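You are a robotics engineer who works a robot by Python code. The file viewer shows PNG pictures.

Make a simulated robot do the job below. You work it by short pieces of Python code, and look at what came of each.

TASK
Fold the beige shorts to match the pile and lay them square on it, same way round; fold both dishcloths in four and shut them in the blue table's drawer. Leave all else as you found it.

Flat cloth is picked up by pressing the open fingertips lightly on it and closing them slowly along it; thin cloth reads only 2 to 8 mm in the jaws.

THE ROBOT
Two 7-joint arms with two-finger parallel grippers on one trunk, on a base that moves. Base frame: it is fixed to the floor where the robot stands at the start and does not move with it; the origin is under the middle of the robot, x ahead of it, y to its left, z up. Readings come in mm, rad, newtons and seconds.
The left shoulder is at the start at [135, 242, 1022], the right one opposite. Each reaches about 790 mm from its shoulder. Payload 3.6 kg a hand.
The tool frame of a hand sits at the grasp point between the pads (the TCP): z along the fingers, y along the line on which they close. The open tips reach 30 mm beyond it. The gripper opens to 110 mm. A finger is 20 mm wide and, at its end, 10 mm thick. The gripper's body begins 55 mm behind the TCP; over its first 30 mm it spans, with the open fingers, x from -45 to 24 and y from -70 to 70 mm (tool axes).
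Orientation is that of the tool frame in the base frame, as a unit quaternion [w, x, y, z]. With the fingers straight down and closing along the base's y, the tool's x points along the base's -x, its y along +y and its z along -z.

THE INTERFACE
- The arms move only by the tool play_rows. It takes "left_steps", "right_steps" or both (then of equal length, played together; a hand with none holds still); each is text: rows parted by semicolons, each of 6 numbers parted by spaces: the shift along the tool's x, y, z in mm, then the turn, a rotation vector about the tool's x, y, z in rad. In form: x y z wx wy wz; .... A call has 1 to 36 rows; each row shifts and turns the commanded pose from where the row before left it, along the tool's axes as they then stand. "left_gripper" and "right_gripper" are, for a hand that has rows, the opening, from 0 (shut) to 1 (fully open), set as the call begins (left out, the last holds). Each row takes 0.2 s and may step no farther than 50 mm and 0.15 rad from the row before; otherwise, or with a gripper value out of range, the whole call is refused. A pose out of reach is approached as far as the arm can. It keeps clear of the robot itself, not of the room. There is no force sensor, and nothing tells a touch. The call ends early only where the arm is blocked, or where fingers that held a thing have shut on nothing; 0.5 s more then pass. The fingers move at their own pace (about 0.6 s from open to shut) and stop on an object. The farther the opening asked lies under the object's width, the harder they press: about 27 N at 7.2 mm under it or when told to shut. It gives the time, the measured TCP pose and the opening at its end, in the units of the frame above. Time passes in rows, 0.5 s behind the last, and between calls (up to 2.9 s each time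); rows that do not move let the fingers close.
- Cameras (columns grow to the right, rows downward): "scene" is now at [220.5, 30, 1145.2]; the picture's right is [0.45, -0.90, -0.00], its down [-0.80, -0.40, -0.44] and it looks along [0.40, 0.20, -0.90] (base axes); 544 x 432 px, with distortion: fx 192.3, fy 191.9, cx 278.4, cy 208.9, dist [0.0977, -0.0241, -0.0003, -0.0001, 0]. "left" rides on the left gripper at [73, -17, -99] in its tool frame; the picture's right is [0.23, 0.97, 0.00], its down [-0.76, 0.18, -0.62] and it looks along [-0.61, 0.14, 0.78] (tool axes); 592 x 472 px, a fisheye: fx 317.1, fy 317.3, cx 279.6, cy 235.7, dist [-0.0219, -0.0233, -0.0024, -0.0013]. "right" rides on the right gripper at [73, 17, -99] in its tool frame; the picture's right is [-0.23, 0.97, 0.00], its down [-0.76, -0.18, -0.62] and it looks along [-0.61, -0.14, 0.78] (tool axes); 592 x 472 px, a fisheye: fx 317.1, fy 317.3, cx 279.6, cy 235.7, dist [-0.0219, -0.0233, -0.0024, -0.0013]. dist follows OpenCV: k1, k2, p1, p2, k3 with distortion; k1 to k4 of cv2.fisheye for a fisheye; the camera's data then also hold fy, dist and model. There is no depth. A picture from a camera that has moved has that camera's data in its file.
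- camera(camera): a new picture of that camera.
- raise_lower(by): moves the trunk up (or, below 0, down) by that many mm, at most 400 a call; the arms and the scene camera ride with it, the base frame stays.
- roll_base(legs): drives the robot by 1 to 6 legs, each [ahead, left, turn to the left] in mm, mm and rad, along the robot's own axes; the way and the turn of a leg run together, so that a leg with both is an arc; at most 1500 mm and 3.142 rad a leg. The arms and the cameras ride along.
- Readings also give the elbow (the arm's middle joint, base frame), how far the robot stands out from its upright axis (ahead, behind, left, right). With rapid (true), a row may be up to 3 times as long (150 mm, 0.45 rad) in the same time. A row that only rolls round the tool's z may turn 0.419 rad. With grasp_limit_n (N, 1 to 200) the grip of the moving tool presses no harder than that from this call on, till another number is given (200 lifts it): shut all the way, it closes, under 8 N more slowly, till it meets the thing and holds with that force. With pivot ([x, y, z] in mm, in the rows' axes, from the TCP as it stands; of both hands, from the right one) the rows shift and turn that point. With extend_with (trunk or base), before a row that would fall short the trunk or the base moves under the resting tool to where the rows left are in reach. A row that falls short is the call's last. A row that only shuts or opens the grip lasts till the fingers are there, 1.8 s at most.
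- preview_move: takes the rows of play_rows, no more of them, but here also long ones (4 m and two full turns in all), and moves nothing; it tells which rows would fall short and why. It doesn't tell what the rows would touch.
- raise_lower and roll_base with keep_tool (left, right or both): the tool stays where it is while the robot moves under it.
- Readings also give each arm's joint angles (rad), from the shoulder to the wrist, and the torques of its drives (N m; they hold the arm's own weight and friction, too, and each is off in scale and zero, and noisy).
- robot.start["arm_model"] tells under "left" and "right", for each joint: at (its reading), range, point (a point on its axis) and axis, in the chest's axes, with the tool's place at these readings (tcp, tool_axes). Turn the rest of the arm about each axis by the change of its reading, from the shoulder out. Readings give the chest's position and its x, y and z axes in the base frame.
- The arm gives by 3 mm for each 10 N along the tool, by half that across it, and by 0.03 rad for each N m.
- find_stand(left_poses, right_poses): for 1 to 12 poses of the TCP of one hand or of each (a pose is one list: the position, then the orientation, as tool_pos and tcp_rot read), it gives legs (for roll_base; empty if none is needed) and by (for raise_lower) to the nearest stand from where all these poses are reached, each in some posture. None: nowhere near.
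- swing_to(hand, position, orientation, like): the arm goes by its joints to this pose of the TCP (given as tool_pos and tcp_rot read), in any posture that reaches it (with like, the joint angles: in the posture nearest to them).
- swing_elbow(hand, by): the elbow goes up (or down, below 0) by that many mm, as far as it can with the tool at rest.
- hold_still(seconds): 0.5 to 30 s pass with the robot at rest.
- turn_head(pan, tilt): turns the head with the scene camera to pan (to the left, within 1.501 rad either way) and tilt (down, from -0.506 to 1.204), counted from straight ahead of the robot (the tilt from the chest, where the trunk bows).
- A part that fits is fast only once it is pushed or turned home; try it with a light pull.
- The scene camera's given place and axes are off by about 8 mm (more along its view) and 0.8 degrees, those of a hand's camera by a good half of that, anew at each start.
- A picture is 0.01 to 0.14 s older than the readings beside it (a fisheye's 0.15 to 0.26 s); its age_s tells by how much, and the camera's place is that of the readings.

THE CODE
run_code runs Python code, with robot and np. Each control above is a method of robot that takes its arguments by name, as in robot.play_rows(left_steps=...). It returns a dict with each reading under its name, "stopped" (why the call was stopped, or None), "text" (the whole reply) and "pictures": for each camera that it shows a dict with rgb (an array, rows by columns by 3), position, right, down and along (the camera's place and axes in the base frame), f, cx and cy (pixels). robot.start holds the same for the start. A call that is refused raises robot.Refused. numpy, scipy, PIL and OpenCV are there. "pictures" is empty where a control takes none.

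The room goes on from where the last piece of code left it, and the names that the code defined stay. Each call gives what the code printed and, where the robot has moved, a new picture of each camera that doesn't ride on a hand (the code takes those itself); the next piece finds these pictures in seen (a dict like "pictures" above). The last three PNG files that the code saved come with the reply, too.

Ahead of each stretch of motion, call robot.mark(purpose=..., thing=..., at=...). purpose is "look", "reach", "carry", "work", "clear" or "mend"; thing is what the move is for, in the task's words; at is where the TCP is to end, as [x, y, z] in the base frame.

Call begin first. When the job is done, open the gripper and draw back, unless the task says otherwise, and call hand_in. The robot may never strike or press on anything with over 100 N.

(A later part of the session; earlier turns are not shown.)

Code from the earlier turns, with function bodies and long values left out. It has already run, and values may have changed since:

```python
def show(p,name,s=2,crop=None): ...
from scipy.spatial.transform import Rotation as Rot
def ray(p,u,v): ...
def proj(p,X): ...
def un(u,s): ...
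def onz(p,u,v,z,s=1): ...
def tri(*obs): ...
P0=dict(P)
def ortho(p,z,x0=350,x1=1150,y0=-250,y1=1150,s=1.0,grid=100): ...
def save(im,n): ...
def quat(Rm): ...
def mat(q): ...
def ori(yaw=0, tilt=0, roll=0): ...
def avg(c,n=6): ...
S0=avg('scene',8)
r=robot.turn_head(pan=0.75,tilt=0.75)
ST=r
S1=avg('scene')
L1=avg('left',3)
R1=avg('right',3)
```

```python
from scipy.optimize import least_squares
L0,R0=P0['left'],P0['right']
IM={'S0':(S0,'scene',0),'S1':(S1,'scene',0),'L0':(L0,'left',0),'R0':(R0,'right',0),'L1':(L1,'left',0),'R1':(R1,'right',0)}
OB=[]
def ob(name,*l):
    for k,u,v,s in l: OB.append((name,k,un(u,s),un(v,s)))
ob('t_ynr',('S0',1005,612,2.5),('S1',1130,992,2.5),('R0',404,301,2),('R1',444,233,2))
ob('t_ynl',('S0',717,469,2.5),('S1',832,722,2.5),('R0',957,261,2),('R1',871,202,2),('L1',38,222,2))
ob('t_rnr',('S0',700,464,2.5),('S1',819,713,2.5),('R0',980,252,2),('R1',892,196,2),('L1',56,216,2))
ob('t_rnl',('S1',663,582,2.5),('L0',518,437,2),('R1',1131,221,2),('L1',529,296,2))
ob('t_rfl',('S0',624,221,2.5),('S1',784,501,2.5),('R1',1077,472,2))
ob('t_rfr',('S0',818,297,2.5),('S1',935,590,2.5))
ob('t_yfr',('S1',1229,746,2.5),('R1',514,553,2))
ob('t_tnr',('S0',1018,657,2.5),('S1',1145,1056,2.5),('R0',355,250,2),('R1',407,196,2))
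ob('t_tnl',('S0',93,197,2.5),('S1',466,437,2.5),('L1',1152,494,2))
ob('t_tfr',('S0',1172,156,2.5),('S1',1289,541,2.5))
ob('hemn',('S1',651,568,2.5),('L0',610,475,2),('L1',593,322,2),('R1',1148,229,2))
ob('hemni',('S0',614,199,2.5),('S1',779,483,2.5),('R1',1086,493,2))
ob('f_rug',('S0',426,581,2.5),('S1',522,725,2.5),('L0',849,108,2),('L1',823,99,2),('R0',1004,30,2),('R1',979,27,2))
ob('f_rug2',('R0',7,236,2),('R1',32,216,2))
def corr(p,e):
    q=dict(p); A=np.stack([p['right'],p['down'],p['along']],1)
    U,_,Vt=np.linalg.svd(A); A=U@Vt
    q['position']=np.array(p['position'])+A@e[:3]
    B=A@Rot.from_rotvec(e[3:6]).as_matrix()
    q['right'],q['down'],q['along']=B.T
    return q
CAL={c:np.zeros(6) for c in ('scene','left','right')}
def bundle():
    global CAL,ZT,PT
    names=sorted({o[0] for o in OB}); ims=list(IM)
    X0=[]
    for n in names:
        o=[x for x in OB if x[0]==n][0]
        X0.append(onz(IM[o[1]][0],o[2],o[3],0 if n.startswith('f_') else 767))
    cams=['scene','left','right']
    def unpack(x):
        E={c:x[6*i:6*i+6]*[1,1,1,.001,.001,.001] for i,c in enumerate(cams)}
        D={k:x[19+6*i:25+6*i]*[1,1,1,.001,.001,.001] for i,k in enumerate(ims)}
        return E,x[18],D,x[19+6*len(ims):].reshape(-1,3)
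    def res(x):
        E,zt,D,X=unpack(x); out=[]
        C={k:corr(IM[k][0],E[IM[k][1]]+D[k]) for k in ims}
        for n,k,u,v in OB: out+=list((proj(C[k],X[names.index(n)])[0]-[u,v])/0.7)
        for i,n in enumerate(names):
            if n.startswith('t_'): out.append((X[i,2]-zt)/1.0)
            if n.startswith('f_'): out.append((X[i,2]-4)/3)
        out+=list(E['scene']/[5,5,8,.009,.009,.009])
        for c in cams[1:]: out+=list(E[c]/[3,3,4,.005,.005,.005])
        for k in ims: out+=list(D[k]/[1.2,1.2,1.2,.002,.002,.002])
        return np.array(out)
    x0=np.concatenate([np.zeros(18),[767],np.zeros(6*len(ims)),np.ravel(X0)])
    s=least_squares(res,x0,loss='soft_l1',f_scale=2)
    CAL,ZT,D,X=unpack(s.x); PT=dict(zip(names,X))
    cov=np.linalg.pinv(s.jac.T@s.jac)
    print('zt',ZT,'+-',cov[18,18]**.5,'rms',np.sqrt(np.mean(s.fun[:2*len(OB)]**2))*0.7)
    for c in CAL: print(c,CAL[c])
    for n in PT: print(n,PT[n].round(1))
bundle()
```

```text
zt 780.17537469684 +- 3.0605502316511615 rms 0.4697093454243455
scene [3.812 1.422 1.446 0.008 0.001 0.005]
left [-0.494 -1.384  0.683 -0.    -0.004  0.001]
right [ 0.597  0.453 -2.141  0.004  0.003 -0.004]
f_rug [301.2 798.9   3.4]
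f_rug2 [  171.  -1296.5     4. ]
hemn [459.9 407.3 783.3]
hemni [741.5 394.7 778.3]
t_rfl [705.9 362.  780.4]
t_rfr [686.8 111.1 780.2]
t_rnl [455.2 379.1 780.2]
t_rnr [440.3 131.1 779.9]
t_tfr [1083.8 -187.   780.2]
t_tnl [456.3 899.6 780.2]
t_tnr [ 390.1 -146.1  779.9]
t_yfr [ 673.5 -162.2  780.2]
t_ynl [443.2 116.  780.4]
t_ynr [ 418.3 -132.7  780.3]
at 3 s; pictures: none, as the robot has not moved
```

```python
def C(p,c='scene'): return corr(p,CAL[c])
save(ortho(C(S1),782,x0=380,x1=1180,y0=-220,y1=980,s=1.3,grid=50),'o.png')
AM=robot.start['arm_model']
def fk(h,q,chest):
    m=AM[h]; T=np.eye(4); pts=[]
    for i in range(7):
        a=np.array(m['axis'][i]); a=a/np.linalg.norm(a); p=np.array(m['point'][i])
        pts.append(T[:3,:3]@p+T[:3,3])
        Rm=Rot.from_rotvec(a*(q[i]-m['at'][i])).as_matrix(); Ti=np.eye(4); Ti[:3,:3]=Rm; Ti[:3,3]=p-Rm@p; T=T@Ti
    cp,cR=chest
    pos=cp+cR@(T[:3,:3]@np.array(m['tcp'])+T[:3,3]); Rm=cR@T[:3,:3]@np.array(m['tool_axes']).T
    return pos,Rm,[cp+cR@p for p in pts]
def chest_of(r): return np.array(r['chest position']),np.array(r['chest axes']).T
def ik(h,pos,Rm,chest,q0):
    lo,hi=np.array(AM[h]['range']).T; q0=np.clip(q0,lo+.03,hi-.03)
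    def f(q):
        p,Rq,_=fk(h,q,chest); return np.concatenate([p-pos,200*Rot.from_matrix(Rq@Rm.T).as_rotvec(),0.3*(q-q0)])
    s=least_squares(f,q0,bounds=(lo+.02,hi-.02)); return s.x,np.linalg.norm(s.fun[:6])
ch=chest_of(ST)
for h in('left','right'):
    p,Rm,pts=fk(h,ST[h+'_joint angles'],ch); print(p,ST[h+'_tool_pos'],pts[3],ST[h+'_elbow'])
def chest_at(x,y,hd,ch=ch):
    Rz=Rot.from_euler('z',hd).as_matrix(); return np.array([x,y,0])+Rz@(ch[0]-[1,1,0]),Rz@ch[1]
for st in [(300,600,0),(300,620,0.1)]:
  for t in (15,20,25,30,35,40):
    O=ori(0,t); c=chest_at(*st)
    a=ik('left',np.array([985,835,780])-30*O[:,2],O,c,ST['left_joint angles']); b=ik('right',np.array([1075,420,780])-30*O[:,2],O,c,ST['right_joint angles'])
    print(st,t,a[0].round(2),round(a[1],1),b[0].round(2),round(b[1],1))
```

```text
[424.882 385.616 928.476] [425.1, 385.5, 927.6] [ 209.012  483.541 1286.283] [209.0, 483.0, 1286.0]
[ 406.944  -63.415 1023.42 ] [407.1, -63.5, 1023.1] [ 367.692 -349.112 1230.867] [368.0, -348.9, 1231.0]
(300, 600, 0) 15 [-1.13  2.55  0.79  1.43  1.84 -0.74  1.01] 58.3 [ 1.66  0.07 -2.1   0.43 -1.57  1.04 -2.98] 35.1
(300, 600, 0) 20 [-1.13  2.55  0.77  1.46  1.69 -0.68  1.11] 50.7 [ 1.64  0.07 -2.09  0.41 -1.57  0.99 -2.98] 21.6
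(300, 600, 0) 25 [-1.13  2.55  0.75  1.49  1.52 -0.63  1.25] 44.3 [ 1.62  0.06 -2.08  0.39 -1.57  0.93 -2.98] 8.4
(300, 600, 0) 30 [-1.13  2.55  0.73  1.53  1.32 -0.59  1.43] 39.5 [ 1.57  0.13 -1.8   0.5  -1.95  0.92 -2.87] 0.0
(300, 600, 0) 35 [-1.13  2.55  0.7   1.57  1.09 -0.58  1.63] 36.5 [ 1.59  0.22 -1.86  0.71 -2.09  0.83 -2.61] 0.0
(300, 600, 0) 40 [-1.13  2.55  0.67  1.6   0.86 -0.58  1.86] 35.4 [ 1.59  0.27 -1.89  0.84 -2.26  0.76 -2.38] 0.0
(300, 620, 0.1) 15 [-1.13  2.55  0.87  1.54  1.7  -0.69  1.07] 106.3 [ 1.69  0.27 -2.11  0.57 -1.57  1.06 -2.98] 20.2
(300, 620, 0.1) 20 [-1.13  2.55  0.86  1.56  1.57 -0.64  1.16] 99.3 [ 1.68  0.28 -2.1   0.56 -1.57  1.   -2.98] 6.4
(300, 620, 0.1) 25 [-1.13  2.55  0.84  1.59  1.42 -0.6   1.27] 93.4 [ 1.61  0.36 -1.81  0.69 -1.94  1.01 -2.88] 0.0
(300, 620, 0.1) 30 [-1.13  2.55  0.82  1.61  1.25 -0.57  1.4 ] 88.7 [ 1.62  0.43 -1.85  0.85 -2.05  0.91 -2.66] 0.0
(300, 620, 0.1) 35 [-1.13  2.55  0.8   1.64  1.07 -0.55  1.56] 85.3 [ 1.62  0.48 -1.88  0.97 -2.19  0.83 -2.46] 0.0
(300, 620, 0.1) 40 [-1.13  2.55  0.78  1.66  0.88 -0.55  1.73] 83.5 [ 1.6   0.52 -1.89  1.06 -2.38  0.78 -2.26] 0.0
at 3 s; pictures: o.png
```

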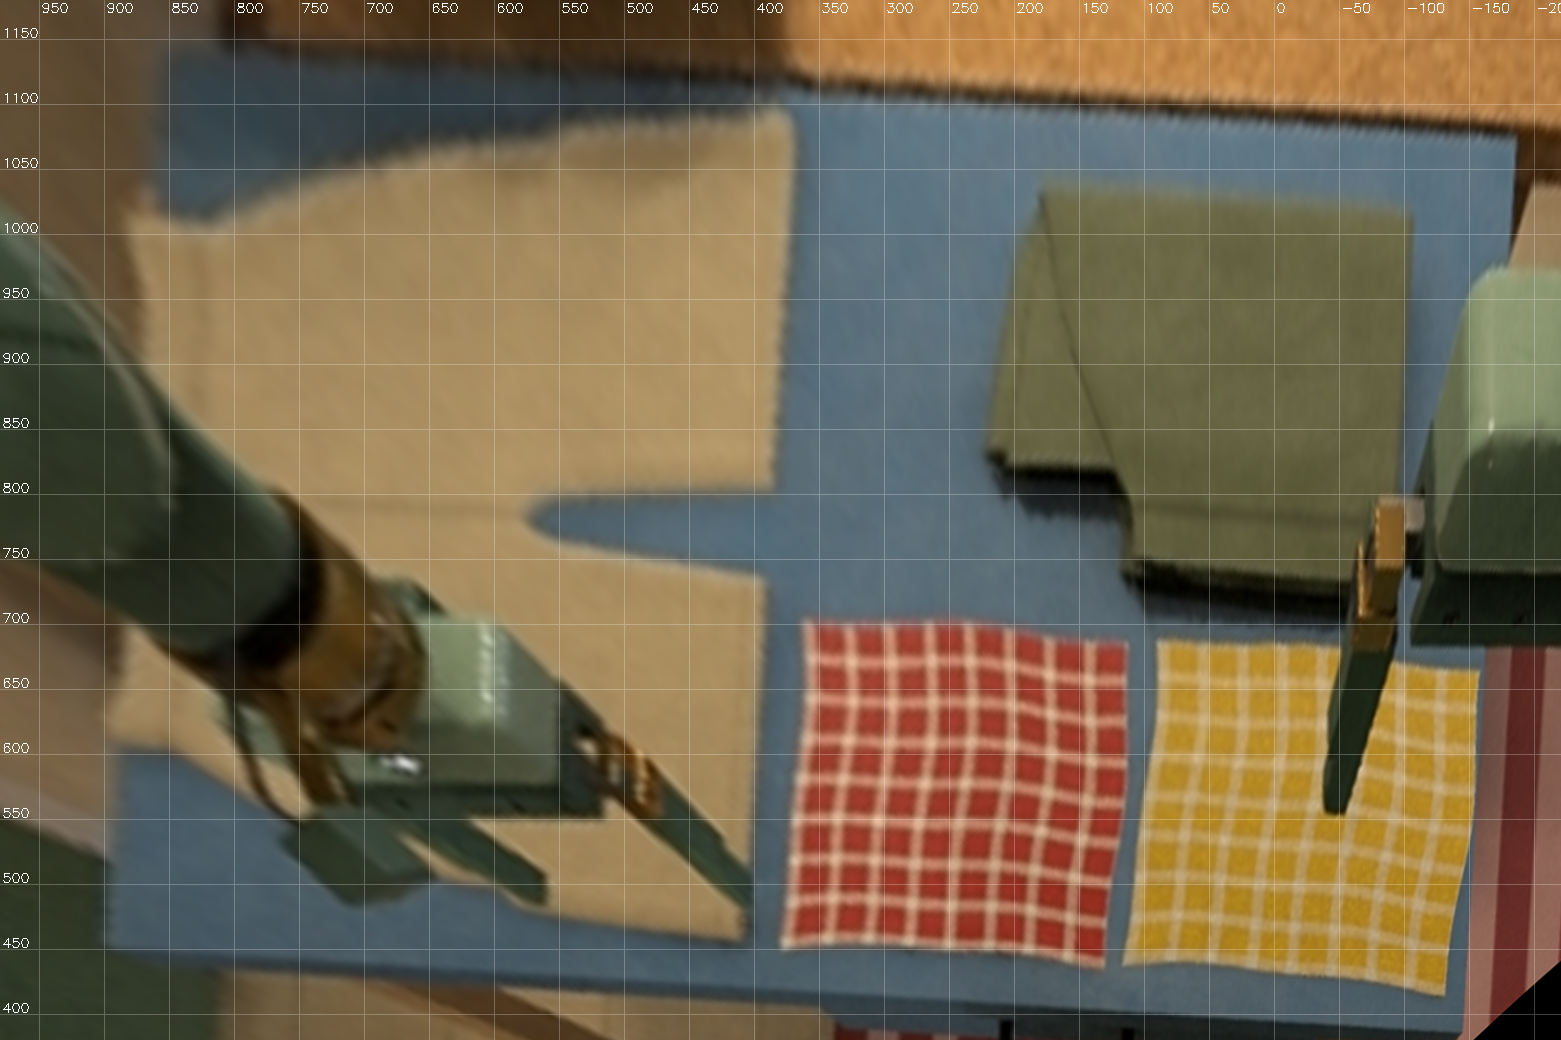

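```python
robot.mark(purpose='reach',thing='beige shorts',at=[457,537,1023])
r=robot.roll_base(legs=[[50,600,0]]); print(r['text'])
r=robot.turn_head(pan=0.0,tilt=0.9); ST=r
S2=avg('scene'); L2=avg('left',3); R2=avg('right',3)
show(S2,'s.png',2.5); show(R2,'r.png')
save(ortho(C(S2),782,x0=380,x1=1180,y0=-220,y1=980,s=1.3,grid=50),'o.png')
```

```text
time_s: 6.9
left_tool_pos: [479.2, 974.1, 928.5]
left_tcp_rot: [0.004, 0.001, 1.0, 0.004]
left_opening: 110.0
left_joint angles: [-0.264, 2.25, 0.08, 2.065, 2.238, -1.059, 0.848]
left_joint torques: [9.8, 7.89, 5.24, -1.78, -0.03, -0.03, 0.01]
left_elbow: [264.0, 1074.1, 1287.0]
right_tool_pos: [459.2, 525.3, 1023.0]
right_tcp_rot: [0.0, 0.005, 1.0, -0.002]
right_opening: 110.0
right_joint angles: [2.162, 0.443, -1.684, 2.009, -1.789, 1.787, -2.161]
right_joint torques: [12.21, 0.28, 7.44, -2.61, 0.19, -0.17, -0.03]
right_elbow: [417.9, 241.1, 1231.0]
trunk travel left (down, up): [-241.0, 522.0]
robot x, y, heading: [53.7, 588.5, -0.003]
stands out: [480.0, 280.0, 560.0, 410.0]
chest position: [126.9, 590.7, 1127.6]
chest axes: [[0.9785, -0.0048, -0.2064], [0.005, 1.0, 0.0007], [0.2064, -0.0017, 0.9785]]
head pan, tilt: [0.749, 0.75]
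at 8 s; pictures: scene, s.png, r.png, o.png
```

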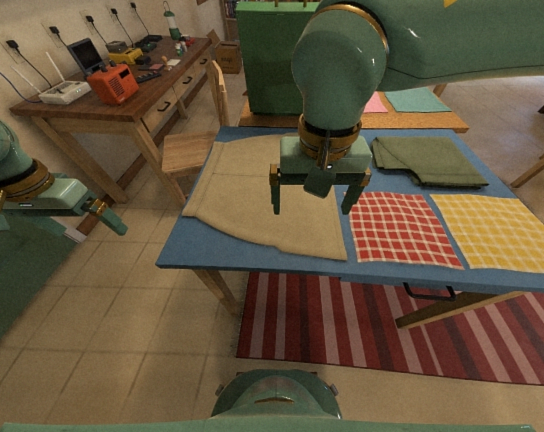

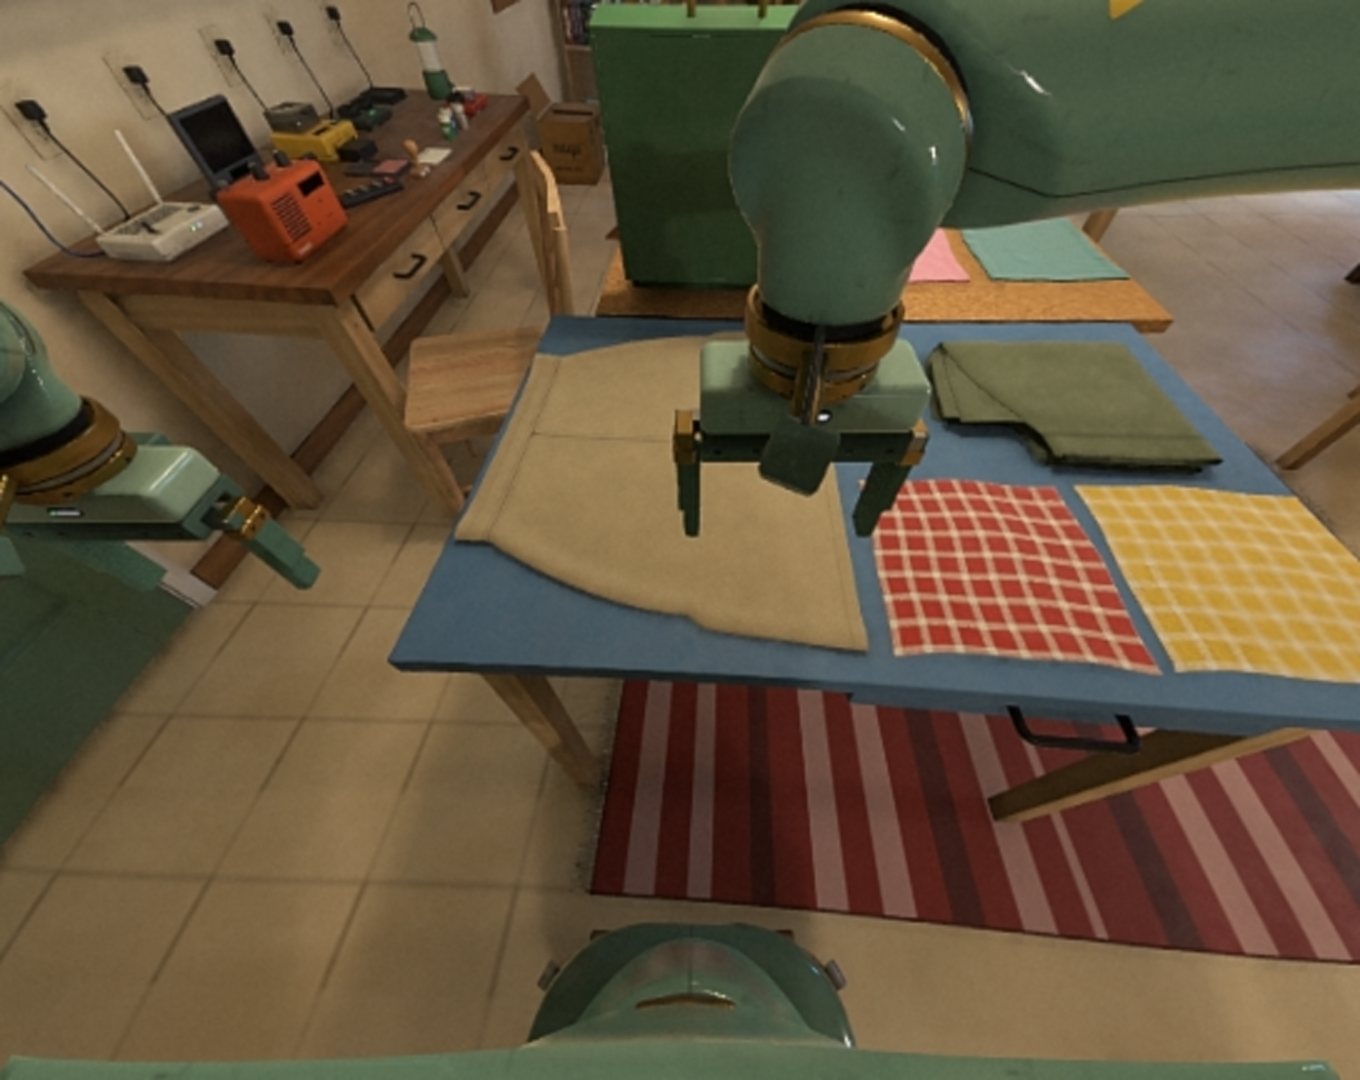

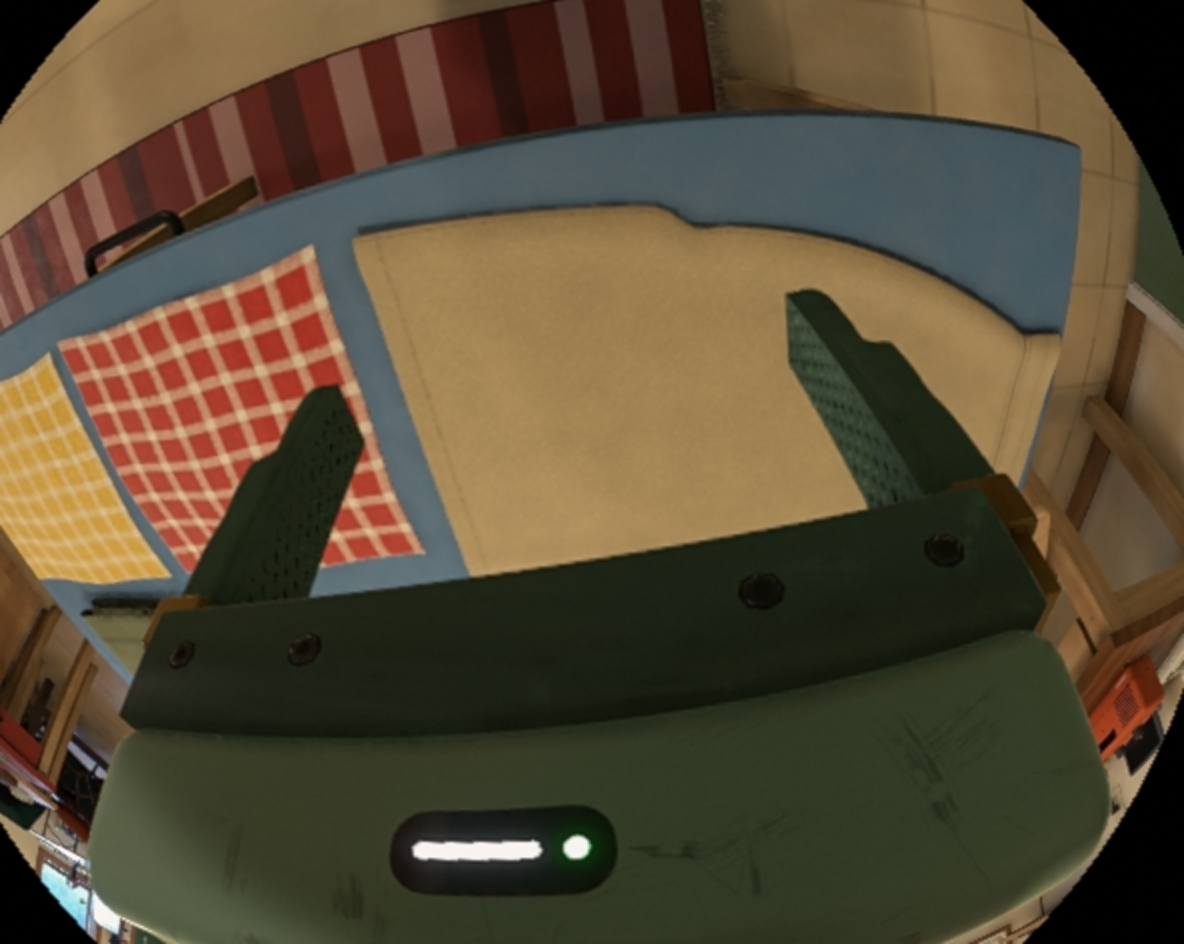

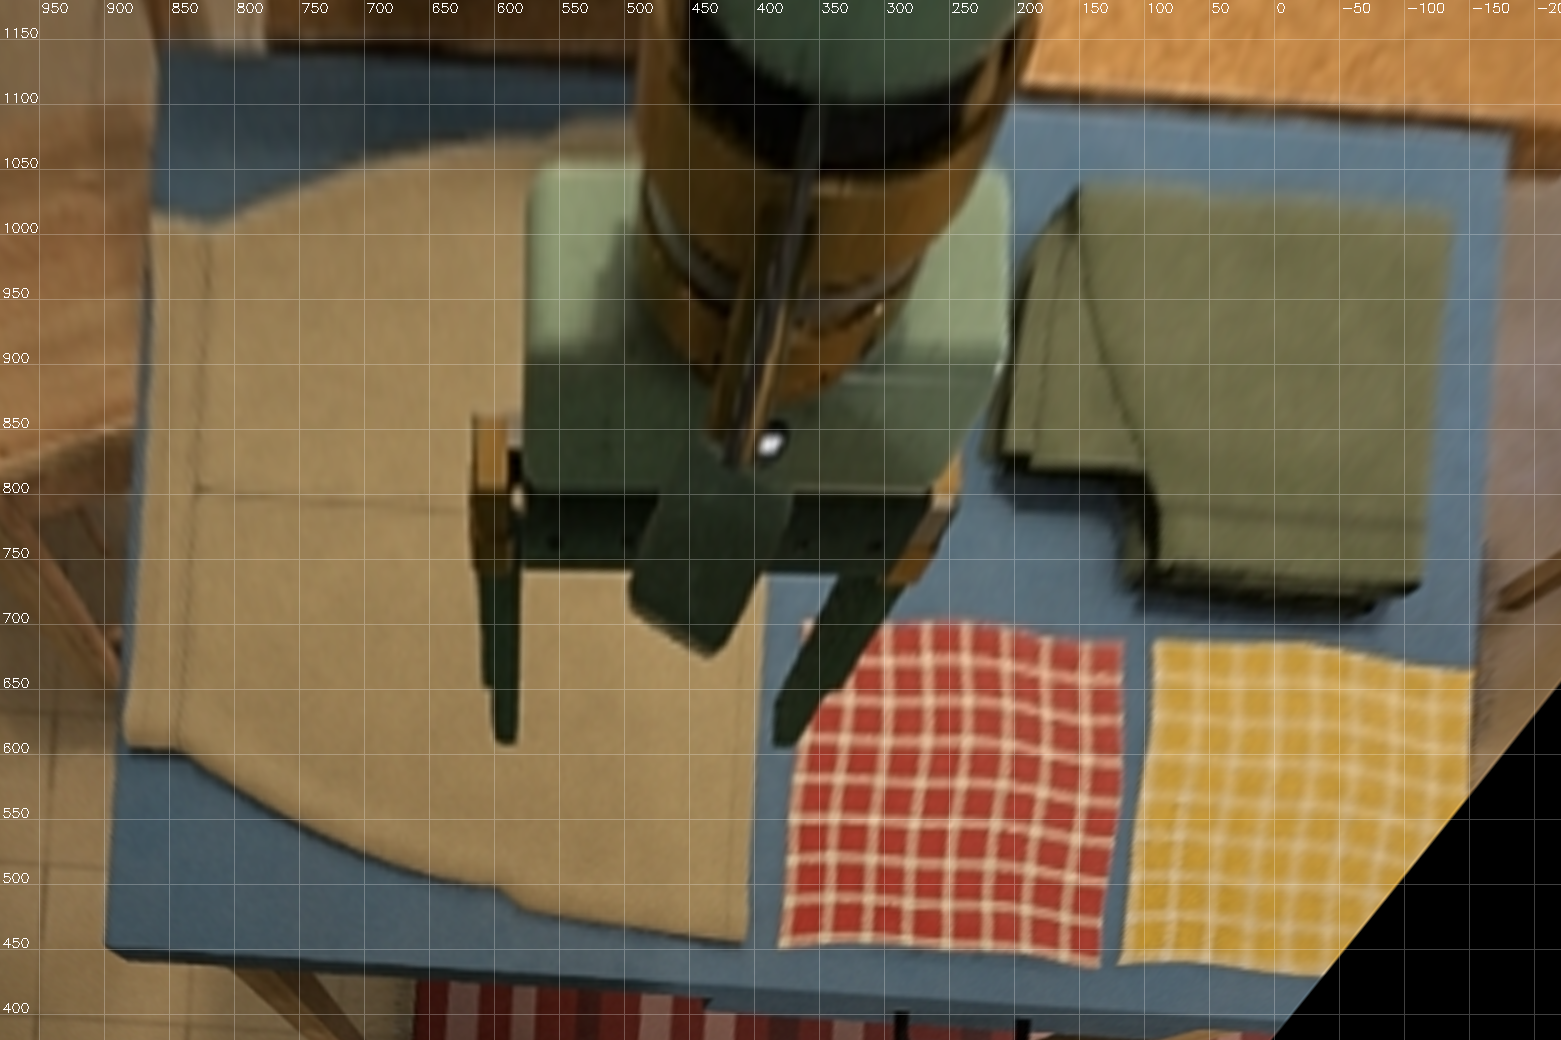

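```python
S2=avg('scene',12)
show(S2,'a.png',8,(360,120,510,205)); show(S1,'b.png',8,(350,170,500,275)); show(S0,'c.png',8,(300,30,450,135))
```

```text
at 8 s; pictures: a.png, b.png, c.png
```

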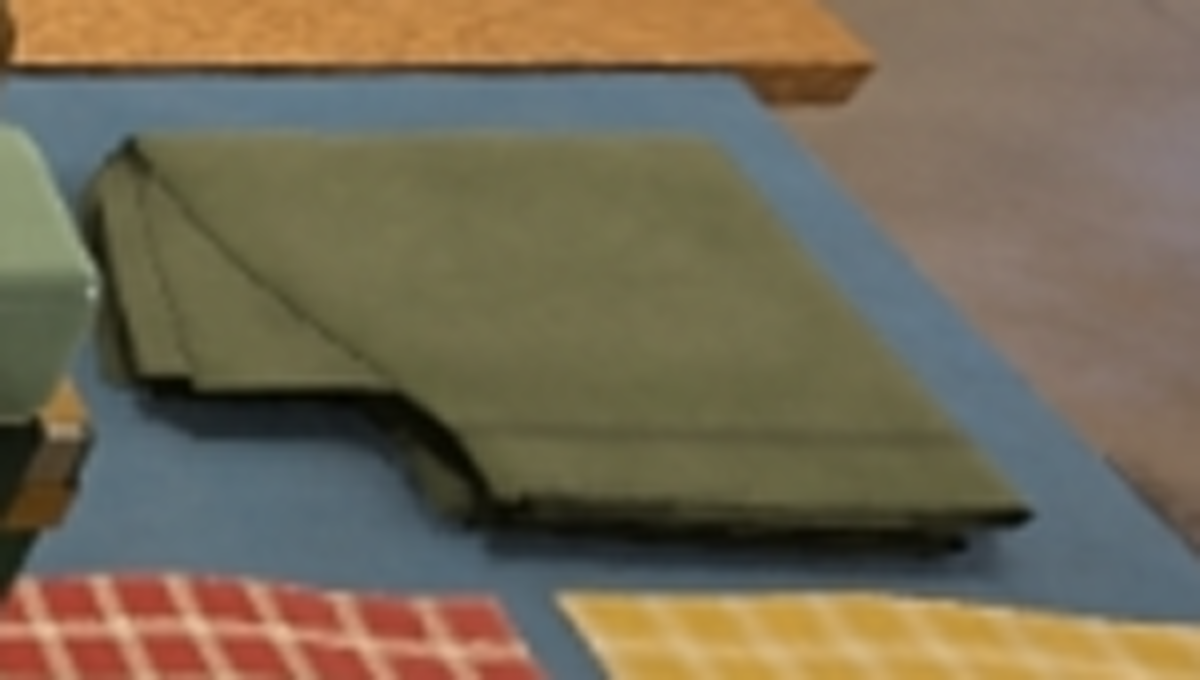

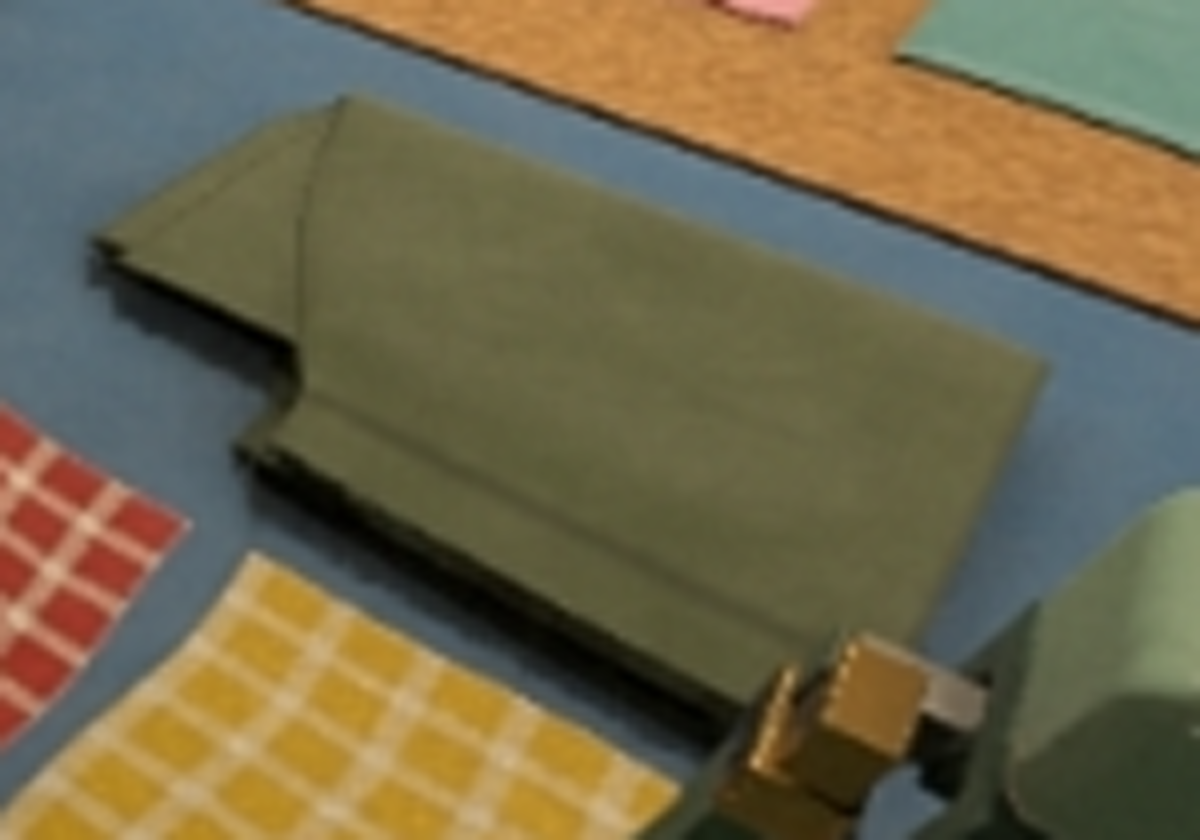

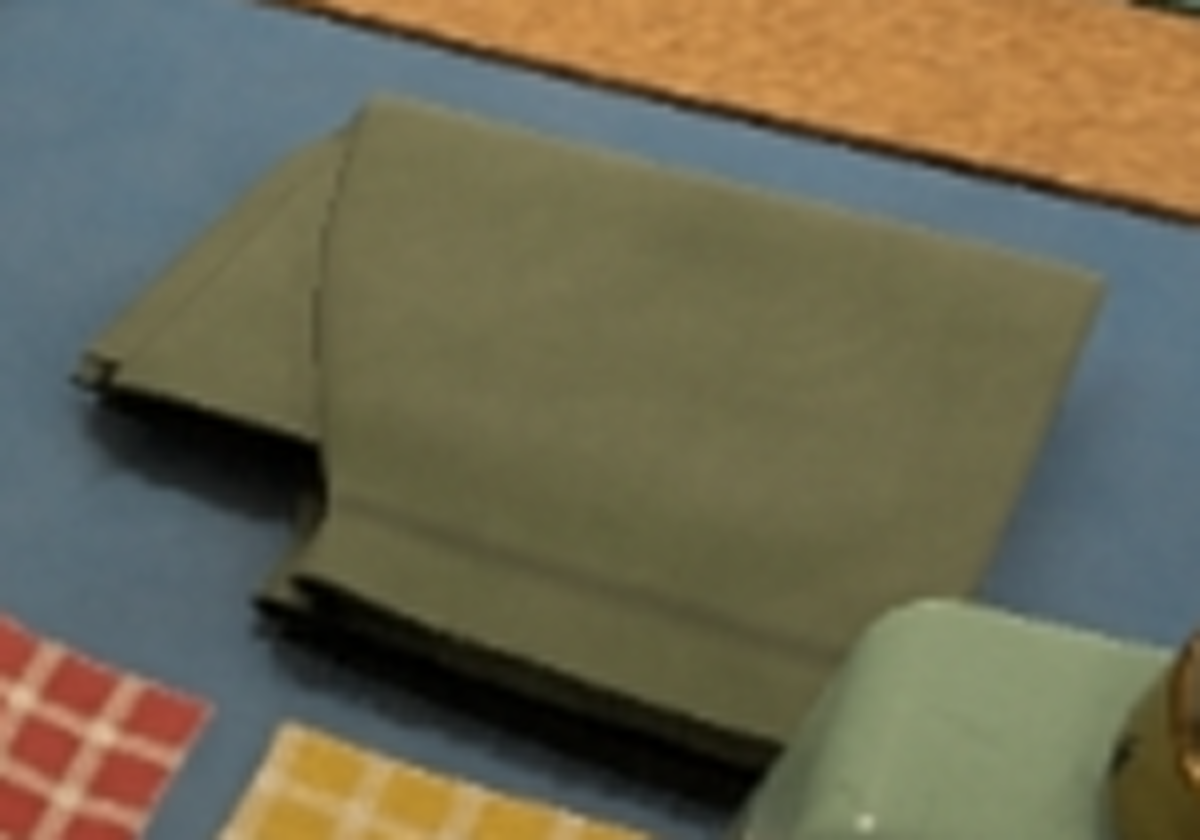

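```python
IM['S2']=(S2,'scene',1); IM['R2']=(R2,'right',1)
ob('t_rnl',('S2',895,657,2.5),('R2',314,244,2))
ob('t_rnr',('S2',1161,673,2.5),('R2',58,343,2))
ob('t_ynl',('S2',1177,670,2.5),('R2',49,353,2))
ob('t_rfl',('R2',425,554,2))
ob('t_tnl',('S2',388,658,2.5),('R2',1081,149,2))
ob('hemn',('S2',866,650,2.5),('R2',353,239,2))
ob('f_rug',('S2',590,893,2.5))
def obc(name,*l):
    off={'S2':(360,120),'S1':(350,170),'S0':(300,30)}
    for k,u,v in l: OB.append((name,k,un(u,8)+off[k][0],un(v,8)+off[k][1]))
obc('t_rfr',('S2',497,598)); obc('t_yfl',('S2',555,594),('S1',250,551),('S0',289,721)); obc('t_tfr',('S2',735,75))
obc('p_fl',('S2',135,137),('S1',347,95),('S0',370,95))
obc('p_fr',('S2',713,140),('S1',1050,362),('S0',1107,280))
obc('p_hem1',('S2',193,386),('S1',124,252),('S0',112,383))
obc('p_hem2',('S2',137,376),('S1',92,240),('S0',84,353))
obc('p_wl',('S2',522,494),('S1',268,443),('S0',292,573))
obc('p_band',('S2',468,428),('S1',302,392),('S0',330,497))
ob('waistn',('S2',455,538,2.5),('R2',1061,336,2),('L1',1049,620,2),('S1',541,407,2.5))
ob('waistf',('S2',537,353,2.5),('S1',683,349,2.5),('S0',427,2,2.5))
bundle()
for uv in [(1032,512)]: print(onz(C(S2),uv[0]+360*8,uv[1]+120*8,PT['p_wl'][2],8))
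save(ortho(C(R2,'right'),784,x0=420,x1=760,y0=330,y1=930,s=2.5,grid=20),'o.png')
```

```text
zt 780.7203214608065 +- 2.4293198824484854 rms 0.4375393440353924
scene [3.702 0.658 2.369 0.009 0.001 0.002]
left [ 0.512 -1.682 -0.299 -0.001 -0.002 -0.001]
right [ 0.975  0.87  -0.843  0.004  0.008 -0.006]
f_rug [300.2 800.4   3.6]
f_rug2 [  178.4 -1291.3     4. ]
hemn [458.3 408.3 784.9]
hemni [738.9 394.8 780.5]
p_band [762.4 108.9 808.2]
p_fl [993.  174.6 809.2]
p_fr [972.9 -95.5 809.9]
p_hem1 [806.3 202.6 799.2]
p_hem2 [819.8 220.4 795.3]
p_wl [720.7 107.2 809.4]
t_rfl [705.5 362.3 781.6]
t_rfr [689.  113.4 780.4]
t_rnl [454.4 380.4 780.5]
t_rnr [440.5 132.  780.3]
t_tfr [1085.1 -184.4  780.7]
t_tnl [455.2 899.2 780.8]
t_tnr [ 391.4 -144.8  780.4]
t_yfl [692.3  91.1 780.8]
t_yfr [ 674.4 -160.   780.8]
t_ynl [443.4 116.7 781.1]
t_ynr [ 419.5 -131.4  780.8]
waistf [982.  851.4 800.5]
waistn [605.9 880.2 786.2]
[706.182 -72.901 809.403]
at 8 s; pictures: o.png
```

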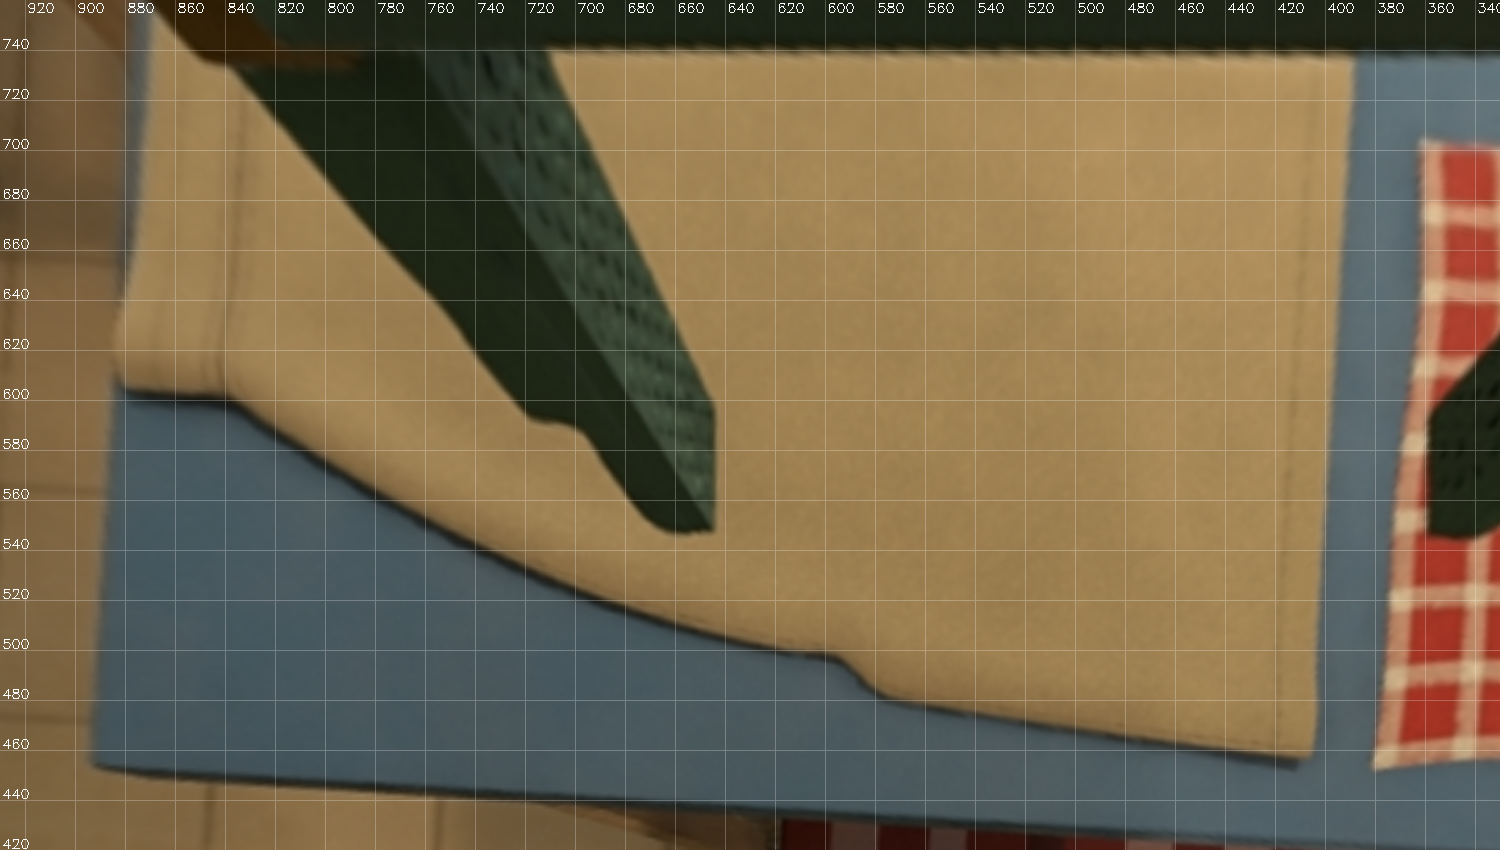

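```python
H=('left','right')
CMD={}
def pose(r,h): return np.array(r[h+'_tool_pos'],float),mat(r[h+'_tcp_rot'])
def sync(r,hs=H):
    for h in hs: CMD[h]=pose(r,h)
sync(ST)
def tcp(c,O):
    # TCP such that the lowest edge of the fingertips is at c
    s=-np.sign(O[2,0])*min(1,abs(O[2,0])/0.05)
    return np.array(c,float)-30*O[:,2]-10*s*O[:,0]
def contact(p,O):
    s=-np.sign(O[2,0])*min(1,abs(O[2,0])/0.05)
    return p+30*O[:,2]+10*s*O[:,0]
from scipy.interpolate import PchipInterpolator
from scipy.spatial.transform import Slerp
def plan(W,step=35,rstep=0.12,smooth=True,ease=True,n=None):
    # W: hand -> list of (pos,R); same number of waypoints for each hand
    hs=list(W); A={h:[CMD[h]]+list(W[h]) for h in hs}; m=len(A[hs[0]])
    seg=[max(max(np.linalg.norm(A[h][i+1][0]-A[h][i][0])/step,Rot.from_matrix(A[h][i][1].T@A[h][i+1][1]).magnitude()/rstep) for h in hs)+1e-3 for i in range(m-1)]
    t=np.concatenate([[0],np.cumsum(seg)]); N=n or int(np.ceil(t[-1]*(1.15 if ease else 1)))
    while True:
        u=np.linspace(0,1,N+1)
        if ease and N>3:
            v=np.ones(N); v[0]=v[-1]=0.45
            if N>6: v[1]=v[-2]=0.8
            u=np.concatenate([[0],np.cumsum(v)])/v.sum()
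        tt=np.clip(u*t[-1],0,t[-1]); out={}; ok=True
        for h in hs:
            Ps=np.array([a[0] for a in A[h]])
            pp=PchipInterpolator(t,Ps)(tt) if smooth and m>2 else np.stack([np.interp(tt,t,Ps[:,k]) for k in range(3)],1)
            RR=Slerp(t,Rot.from_matrix([a[1] for a in A[h]]))(tt).as_matrix()
            out[h]=list(zip(pp,RR))
            for i in range(N):
                if np.linalg.norm(pp[i+1]-pp[i])>49 or Rot.from_matrix(RR[i].T@RR[i+1]).magnitude()>0.147: ok=False
        if ok: return out
        N+=1
def rows(ps):
    o=[]
    for (p0,Ra),(p1,Rb) in zip(ps[:-1],ps[1:]):
        d=Ra.T@(p1-p0); w=Rot.from_matrix(Ra.T@Rb).as_rotvec()
        o.append(' '.join(['%.3f'%x for x in d]+['%.5f'%x for x in w]))
    return o
def report(r,hs=H):
    if r['stopped']: print('STOPPED',r['stopped'])
    for h in hs:
        p,O=pose(r,h)
        print(h,'tcp',p,'tip',contact(p,O).round(1),'err',(p-CMD[h][0]).round(1),'rot err %.3f'%Rot.from_matrix(O@CMD[h][1].T).magnitude(),'open',r[h+'_opening'],'q',np.round(r[h+'_joint angles'],2),'tau',np.round(r[h+'_joint torques'],1))
def move(W,grip={},hold=0,pre=False,kw={},**k):
    global ST
    pl=plan(W,**k); Rw={h:rows(pl[h])+['0 0 0 0 0 0']*hold for h in pl}; N=len(next(iter(Rw.values())))
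    if pre:
        print(N,'rows:',robot.preview_move(**{h+'_steps':'; '.join(Rw[h][:36]) for h in Rw})['text']); return
    for i in range(0,N,36):
        a={h+'_steps':'; '.join(Rw[h][i:i+36]) for h in Rw}
        for h in grip: a[h+'_gripper']=min(1,grip[h]/110)
        r=robot.play_rows(**a,**kw); ST=r
        if r['stopped']: break
    for h in pl: CMD[h]=pl[h][-1]
    report(r,list(pl))
    if r['stopped']: print(r['text']); sync(r,list(pl))
    return r
def at(c,yaw=0,tilt=0,roll=0):
    O=ori(yaw,tilt,roll); return tcp(c,O),O
ch100=(np.array([75.8,.3,1127.2]),ch[1])
def track(h,seq,q):
    q=np.array(q)
    for st,ps in seq:
        c=chest_at(*st,ch=ch100); q,e=ik(h,ps[0],ps[1],c,q); print(h,st,ps[0].round(),q.round(2),round(e,1),'elbow',fk(h,q,c)[2][3].round())
    return q
A_=(54,588,0);B_=(300,590,0);C_=(300,490,0);D_=(255,40,-.05)
seqL=[(A_,at([600,846,860],-3,40)),(A_,at([616,846,779],-3,40)),(A_,at([690,840,920],-3,38)),(B_,at([930,830,910],-3,32)),(B_,at([975,822,795],-3,22)),(C_,at([1040,575,779],-3,30)),(C_,at([950,575,1100],-3,20)),(C_,at([850,590,1120],42,10)),(C_,at([750,610,1120],87,0)),(D_,at([715,150,1090],87,0)),(D_,at([990,150,830],87,0,-27))]
print(ori(87,0,-27)[:,2])
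for seed in ([1.0,0.7,1.2,2.0,1.8,-1.6,1.5],[1.0,0.7,1.2,2.0,-1.3,1.6,-1.5],[0.3,1.0,0.3,2.0,2.2,-1.0,0.8]):
    track('left',seqL,seed); print()
seqR=[(A_,at([474,441,860],-3,40)),(A_,at([474,441,779],-3,40)),(A_,at([655,430,1040],-3,38)),(B_,at([895,420,1040],-3,35)),(B_,at([1075,405,795],-3,33)),(C_,at([800,600,779],-3,30)),(C_,at([710,600,1100],-3,20)),(C_,at([680,420,1120],42,10)),(C_,at([740,370,1120],87,0)),(D_,at([700,-85,1090],87,0)),(D_,at([975,-85,830],87,0,-27))]
track('right',seqR,ST['right_joint angles'])
```

```text
[ 0.453 -0.024 -0.891]
left (54, 588, 0) [588. 847. 889.] [ 0.52  0.48 -0.23  2.17  1.04 -2.01  1.08] 0.0 elbow [261. 968. 867.]
left (54, 588, 0) [604. 847. 808.] [ 0.43  0.49 -0.31  1.99  0.79 -1.62  0.9 ] 0.0 elbow [236. 969. 857.]
left (54, 588, 0) [679. 841. 950.] [ 0.91  0.4  -0.3   1.81  1.15 -2.11  1.06] 0.0 elbow [357. 941. 919.]
left (300, 590, 0) [923. 830. 941.] [ 0.95  0.36 -0.33  1.75  1.24 -2.25  1.15] 0.0 elbow [614. 931. 925.]
left (300, 590, 0) [973. 822. 827.] [ 1.02  0.28 -0.46  1.24  1.03 -1.85  0.86] 0.0 elbow [632. 905. 934.]
left (300, 490, 0) [1034.  575.  810.] [ 1.25 -0.06 -0.68  0.69  0.71 -1.34  0.83] 0.0 elbow [673. 695. 986.]
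left (300, 490, 0) [ 949.  575. 1132.] [ 1.89  0.16 -1.05  1.07  1.99 -2.33  1.59] 0.0 elbow [ 702.  756. 1171.]
left (300, 490, 0) [ 853.  593. 1151.] [ 2.26  0.31 -1.61  1.31  2.66 -2.3   2.57] 0.0 elbow [ 665.  798. 1264.]
left (300, 490, 0) [ 750.  610. 1150.] [ 2.76  0.46 -2.15  1.8   2.84 -1.62  2.98] 17.1 elbow [ 567.  848. 1357.]
left (255, 40, -0.05) [ 715.  150. 1120.] [ 2.76  0.45 -2.23  1.82  2.84 -1.57  2.98] 5.2 elbow [ 543.  382. 1355.]
left (255, 40, -0.05) [976. 151. 857.] [ 1.98  0.14 -2.46  1.02  2.06 -0.75  2.63] 0.0 elbow [ 671.  286. 1163.]

left (54, 588, 0) [588. 847. 889.] [ 1.53  1.1  -1.59  2.17 -2.84  1.34 -2.28] 0.0 elbow [ 311. 1093. 1080.]
left (54, 588, 0) [604. 847. 808.] [ 1.82  0.91 -2.19  1.97 -2.84  0.97 -1.85] 9.5 elbow [ 358. 1061. 1116.]
left (54, 588, 0) [679. 841. 950.] [ 2.09  0.84 -2.07  1.81 -2.34  1.05 -2.27] 0.0 elbow [ 368. 1045. 1180.]
left (300, 590, 0) [923. 830. 941.] [ 2.09  0.78 -2.06  1.75 -2.21  1.1  -2.36] 0.0 elbow [ 626. 1033. 1183.]
left (300, 590, 0) [973. 822. 827.] [ 1.78  0.54 -2.    1.24 -1.98  1.01 -2.64] 0.0 elbow [ 675.  968. 1112.]
left (300, 490, 0) [1034.  575.  810.] [ 1.64  0.04 -1.96  0.69 -1.99  0.94 -2.6 ] 0.0 elbow [ 702.  718. 1069.]
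left (300, 490, 0) [ 949.  575. 1132.] [ 2.31  0.2  -1.91  1.07 -1.75  1.66 -2.89] 0.0 elbow [ 667.  766. 1273.]
left (300, 490, 0) [ 853.  593. 1151.] [ 2.47  0.27 -1.95  1.31 -1.72  1.98 -2.14] 0.0 elbow [ 638.  787. 1311.]
left (300, 490, 0) [ 750.  610. 1150.] [ 2.51  0.52 -1.82  1.73 -1.58  1.98 -1.13] 0.0 elbow [ 610.  861. 1309.]
left (255, 40, -0.05) [ 715.  150. 1120.] [ 2.46  0.57 -1.84  1.8  -1.61  1.92 -1.04] 0.0 elbow [ 588.  409. 1293.]
left (255, 40, -0.05) [976. 151. 857.] [ 1.78  0.28 -1.96  1.02 -2.02  1.06 -0.97] 0.0 elbow [ 670.  322. 1113.]

left (54, 588, 0) [588. 847. 889.] [ 0.6   0.68 -0.4   2.17  1.08 -1.88  1.21] 0.0 elbow [ 267. 1016.  903.]
left (54, 588, 0) [604. 847. 808.] [ 0.5   0.65 -0.47  1.99  0.82 -1.54  1.05] 0.0 elbow [ 247. 1008.  886.]
left (54, 588, 0) [679. 841. 950.] [ 0.98  0.55 -0.48  1.81  1.22 -1.98  1.15] 0.0 elbow [357. 981. 946.]
left (300, 590, 0) [923. 830. 941.] [ 1.03  0.52 -0.52  1.75  1.32 -2.1   1.22] 0.0 elbow [615. 972. 952.]
left (300, 590, 0) [973. 822. 827.] [ 1.08  0.37 -0.63  1.24  1.13 -1.78  0.92] 0.0 elbow [636. 927. 949.]
left (300, 490, 0) [1034.  575.  810.] [ 1.28 -0.02 -0.83  0.69  0.82 -1.32  0.88] 0.0 elbow [677. 703. 993.]
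left (300, 490, 0) [ 949.  575. 1132.] [ 1.92  0.18 -1.12  1.07  2.02 -2.27  1.57] 0.0 elbow [ 701.  760. 1179.]
left (300, 490, 0) [ 853.  593. 1151.] [ 2.29  0.31 -1.65  1.31  2.66 -2.26  2.54] 0.0 elbow [ 662.  798. 1270.]
left (300, 490, 0) [ 750.  610. 1150.] [ 2.76  0.46 -2.15  1.8   2.84 -1.62  2.98] 17.1 elbow [ 567.  848. 1357.]
left (255, 40, -0.05) [ 715.  150. 1120.] [ 2.76  0.45 -2.23  1.82  2.84 -1.57  2.98] 5.2 elbow [ 543.  382. 1355.]
left (255, 40, -0.05) [976. 151. 857.] [ 1.98  0.14 -2.46  1.02  2.06 -0.75  2.63] 0.0 elbow [ 671.  286. 1163.]

right (54, 588, 0) [462. 442. 889.] [ 2.37  0.15 -2.55  2.49 -2.82  1.36 -0.9 ] 10.3 elbow [ 419.  314. 1277.]
right (54, 588, 0) [462. 442. 808.] [ 2.12  0.12 -2.55  2.33 -2.84  1.43 -0.96] 28.8 elbow [ 450.  326. 1204.]
right (54, 588, 0) [ 644.  431. 1070.] [ 2.49  0.54 -2.16  1.88 -2.07  1.23 -2.08] 0.0 elbow [ 371.  205. 1293.]
right (300, 590, 0) [ 886.  420. 1070.] [ 2.5   0.58 -2.16  1.87 -2.    1.25 -2.16] 0.0 elbow [ 612.  198. 1292.]
right (300, 590, 0) [1067.  405.  826.] [ 1.67  0.15 -2.04  0.61 -1.82  0.84 -2.67] 0.0 elbow [ 703.  326. 1077.]
right (300, 490, 0) [794. 600. 810.] [ 1.82 -0.27 -2.12  1.42 -2.39  1.37 -1.57] 0.0 elbow [ 688.  356. 1121.]
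right (300, 490, 0) [ 709.  600. 1132.] [ 2.42 -0.12 -1.58  1.53 -1.88  1.9  -2.06] 0.0 elbow [ 638.  314. 1308.]
right (300, 490, 0) [ 683.  423. 1151.] [ 2.38  0.52 -1.48  2.   -1.67  1.91 -2.95] 0.0 elbow [ 628.  118. 1286.]
right (300, 490, 0) [ 740.  370. 1150.] [ 2.94  0.45 -2.21  2.33 -1.57  1.01 -2.98] 139.6 elbow [ 525.  132. 1383.]
right (255, 40, -0.05) [ 700.  -85. 1120.] [ 2.95  0.34 -2.32  2.32 -1.58  0.81 -2.98] 130.8 elbow [ 468. -297. 1393.]
right (255, 40, -0.05) [961. -84. 857.] [ 2.04  0.08 -2.55  1.33 -2.21  0.57 -2.98] 58.6 elbow [ 643. -229. 1182.]
at 8 s; pictures: none, as the robot has not moved
```

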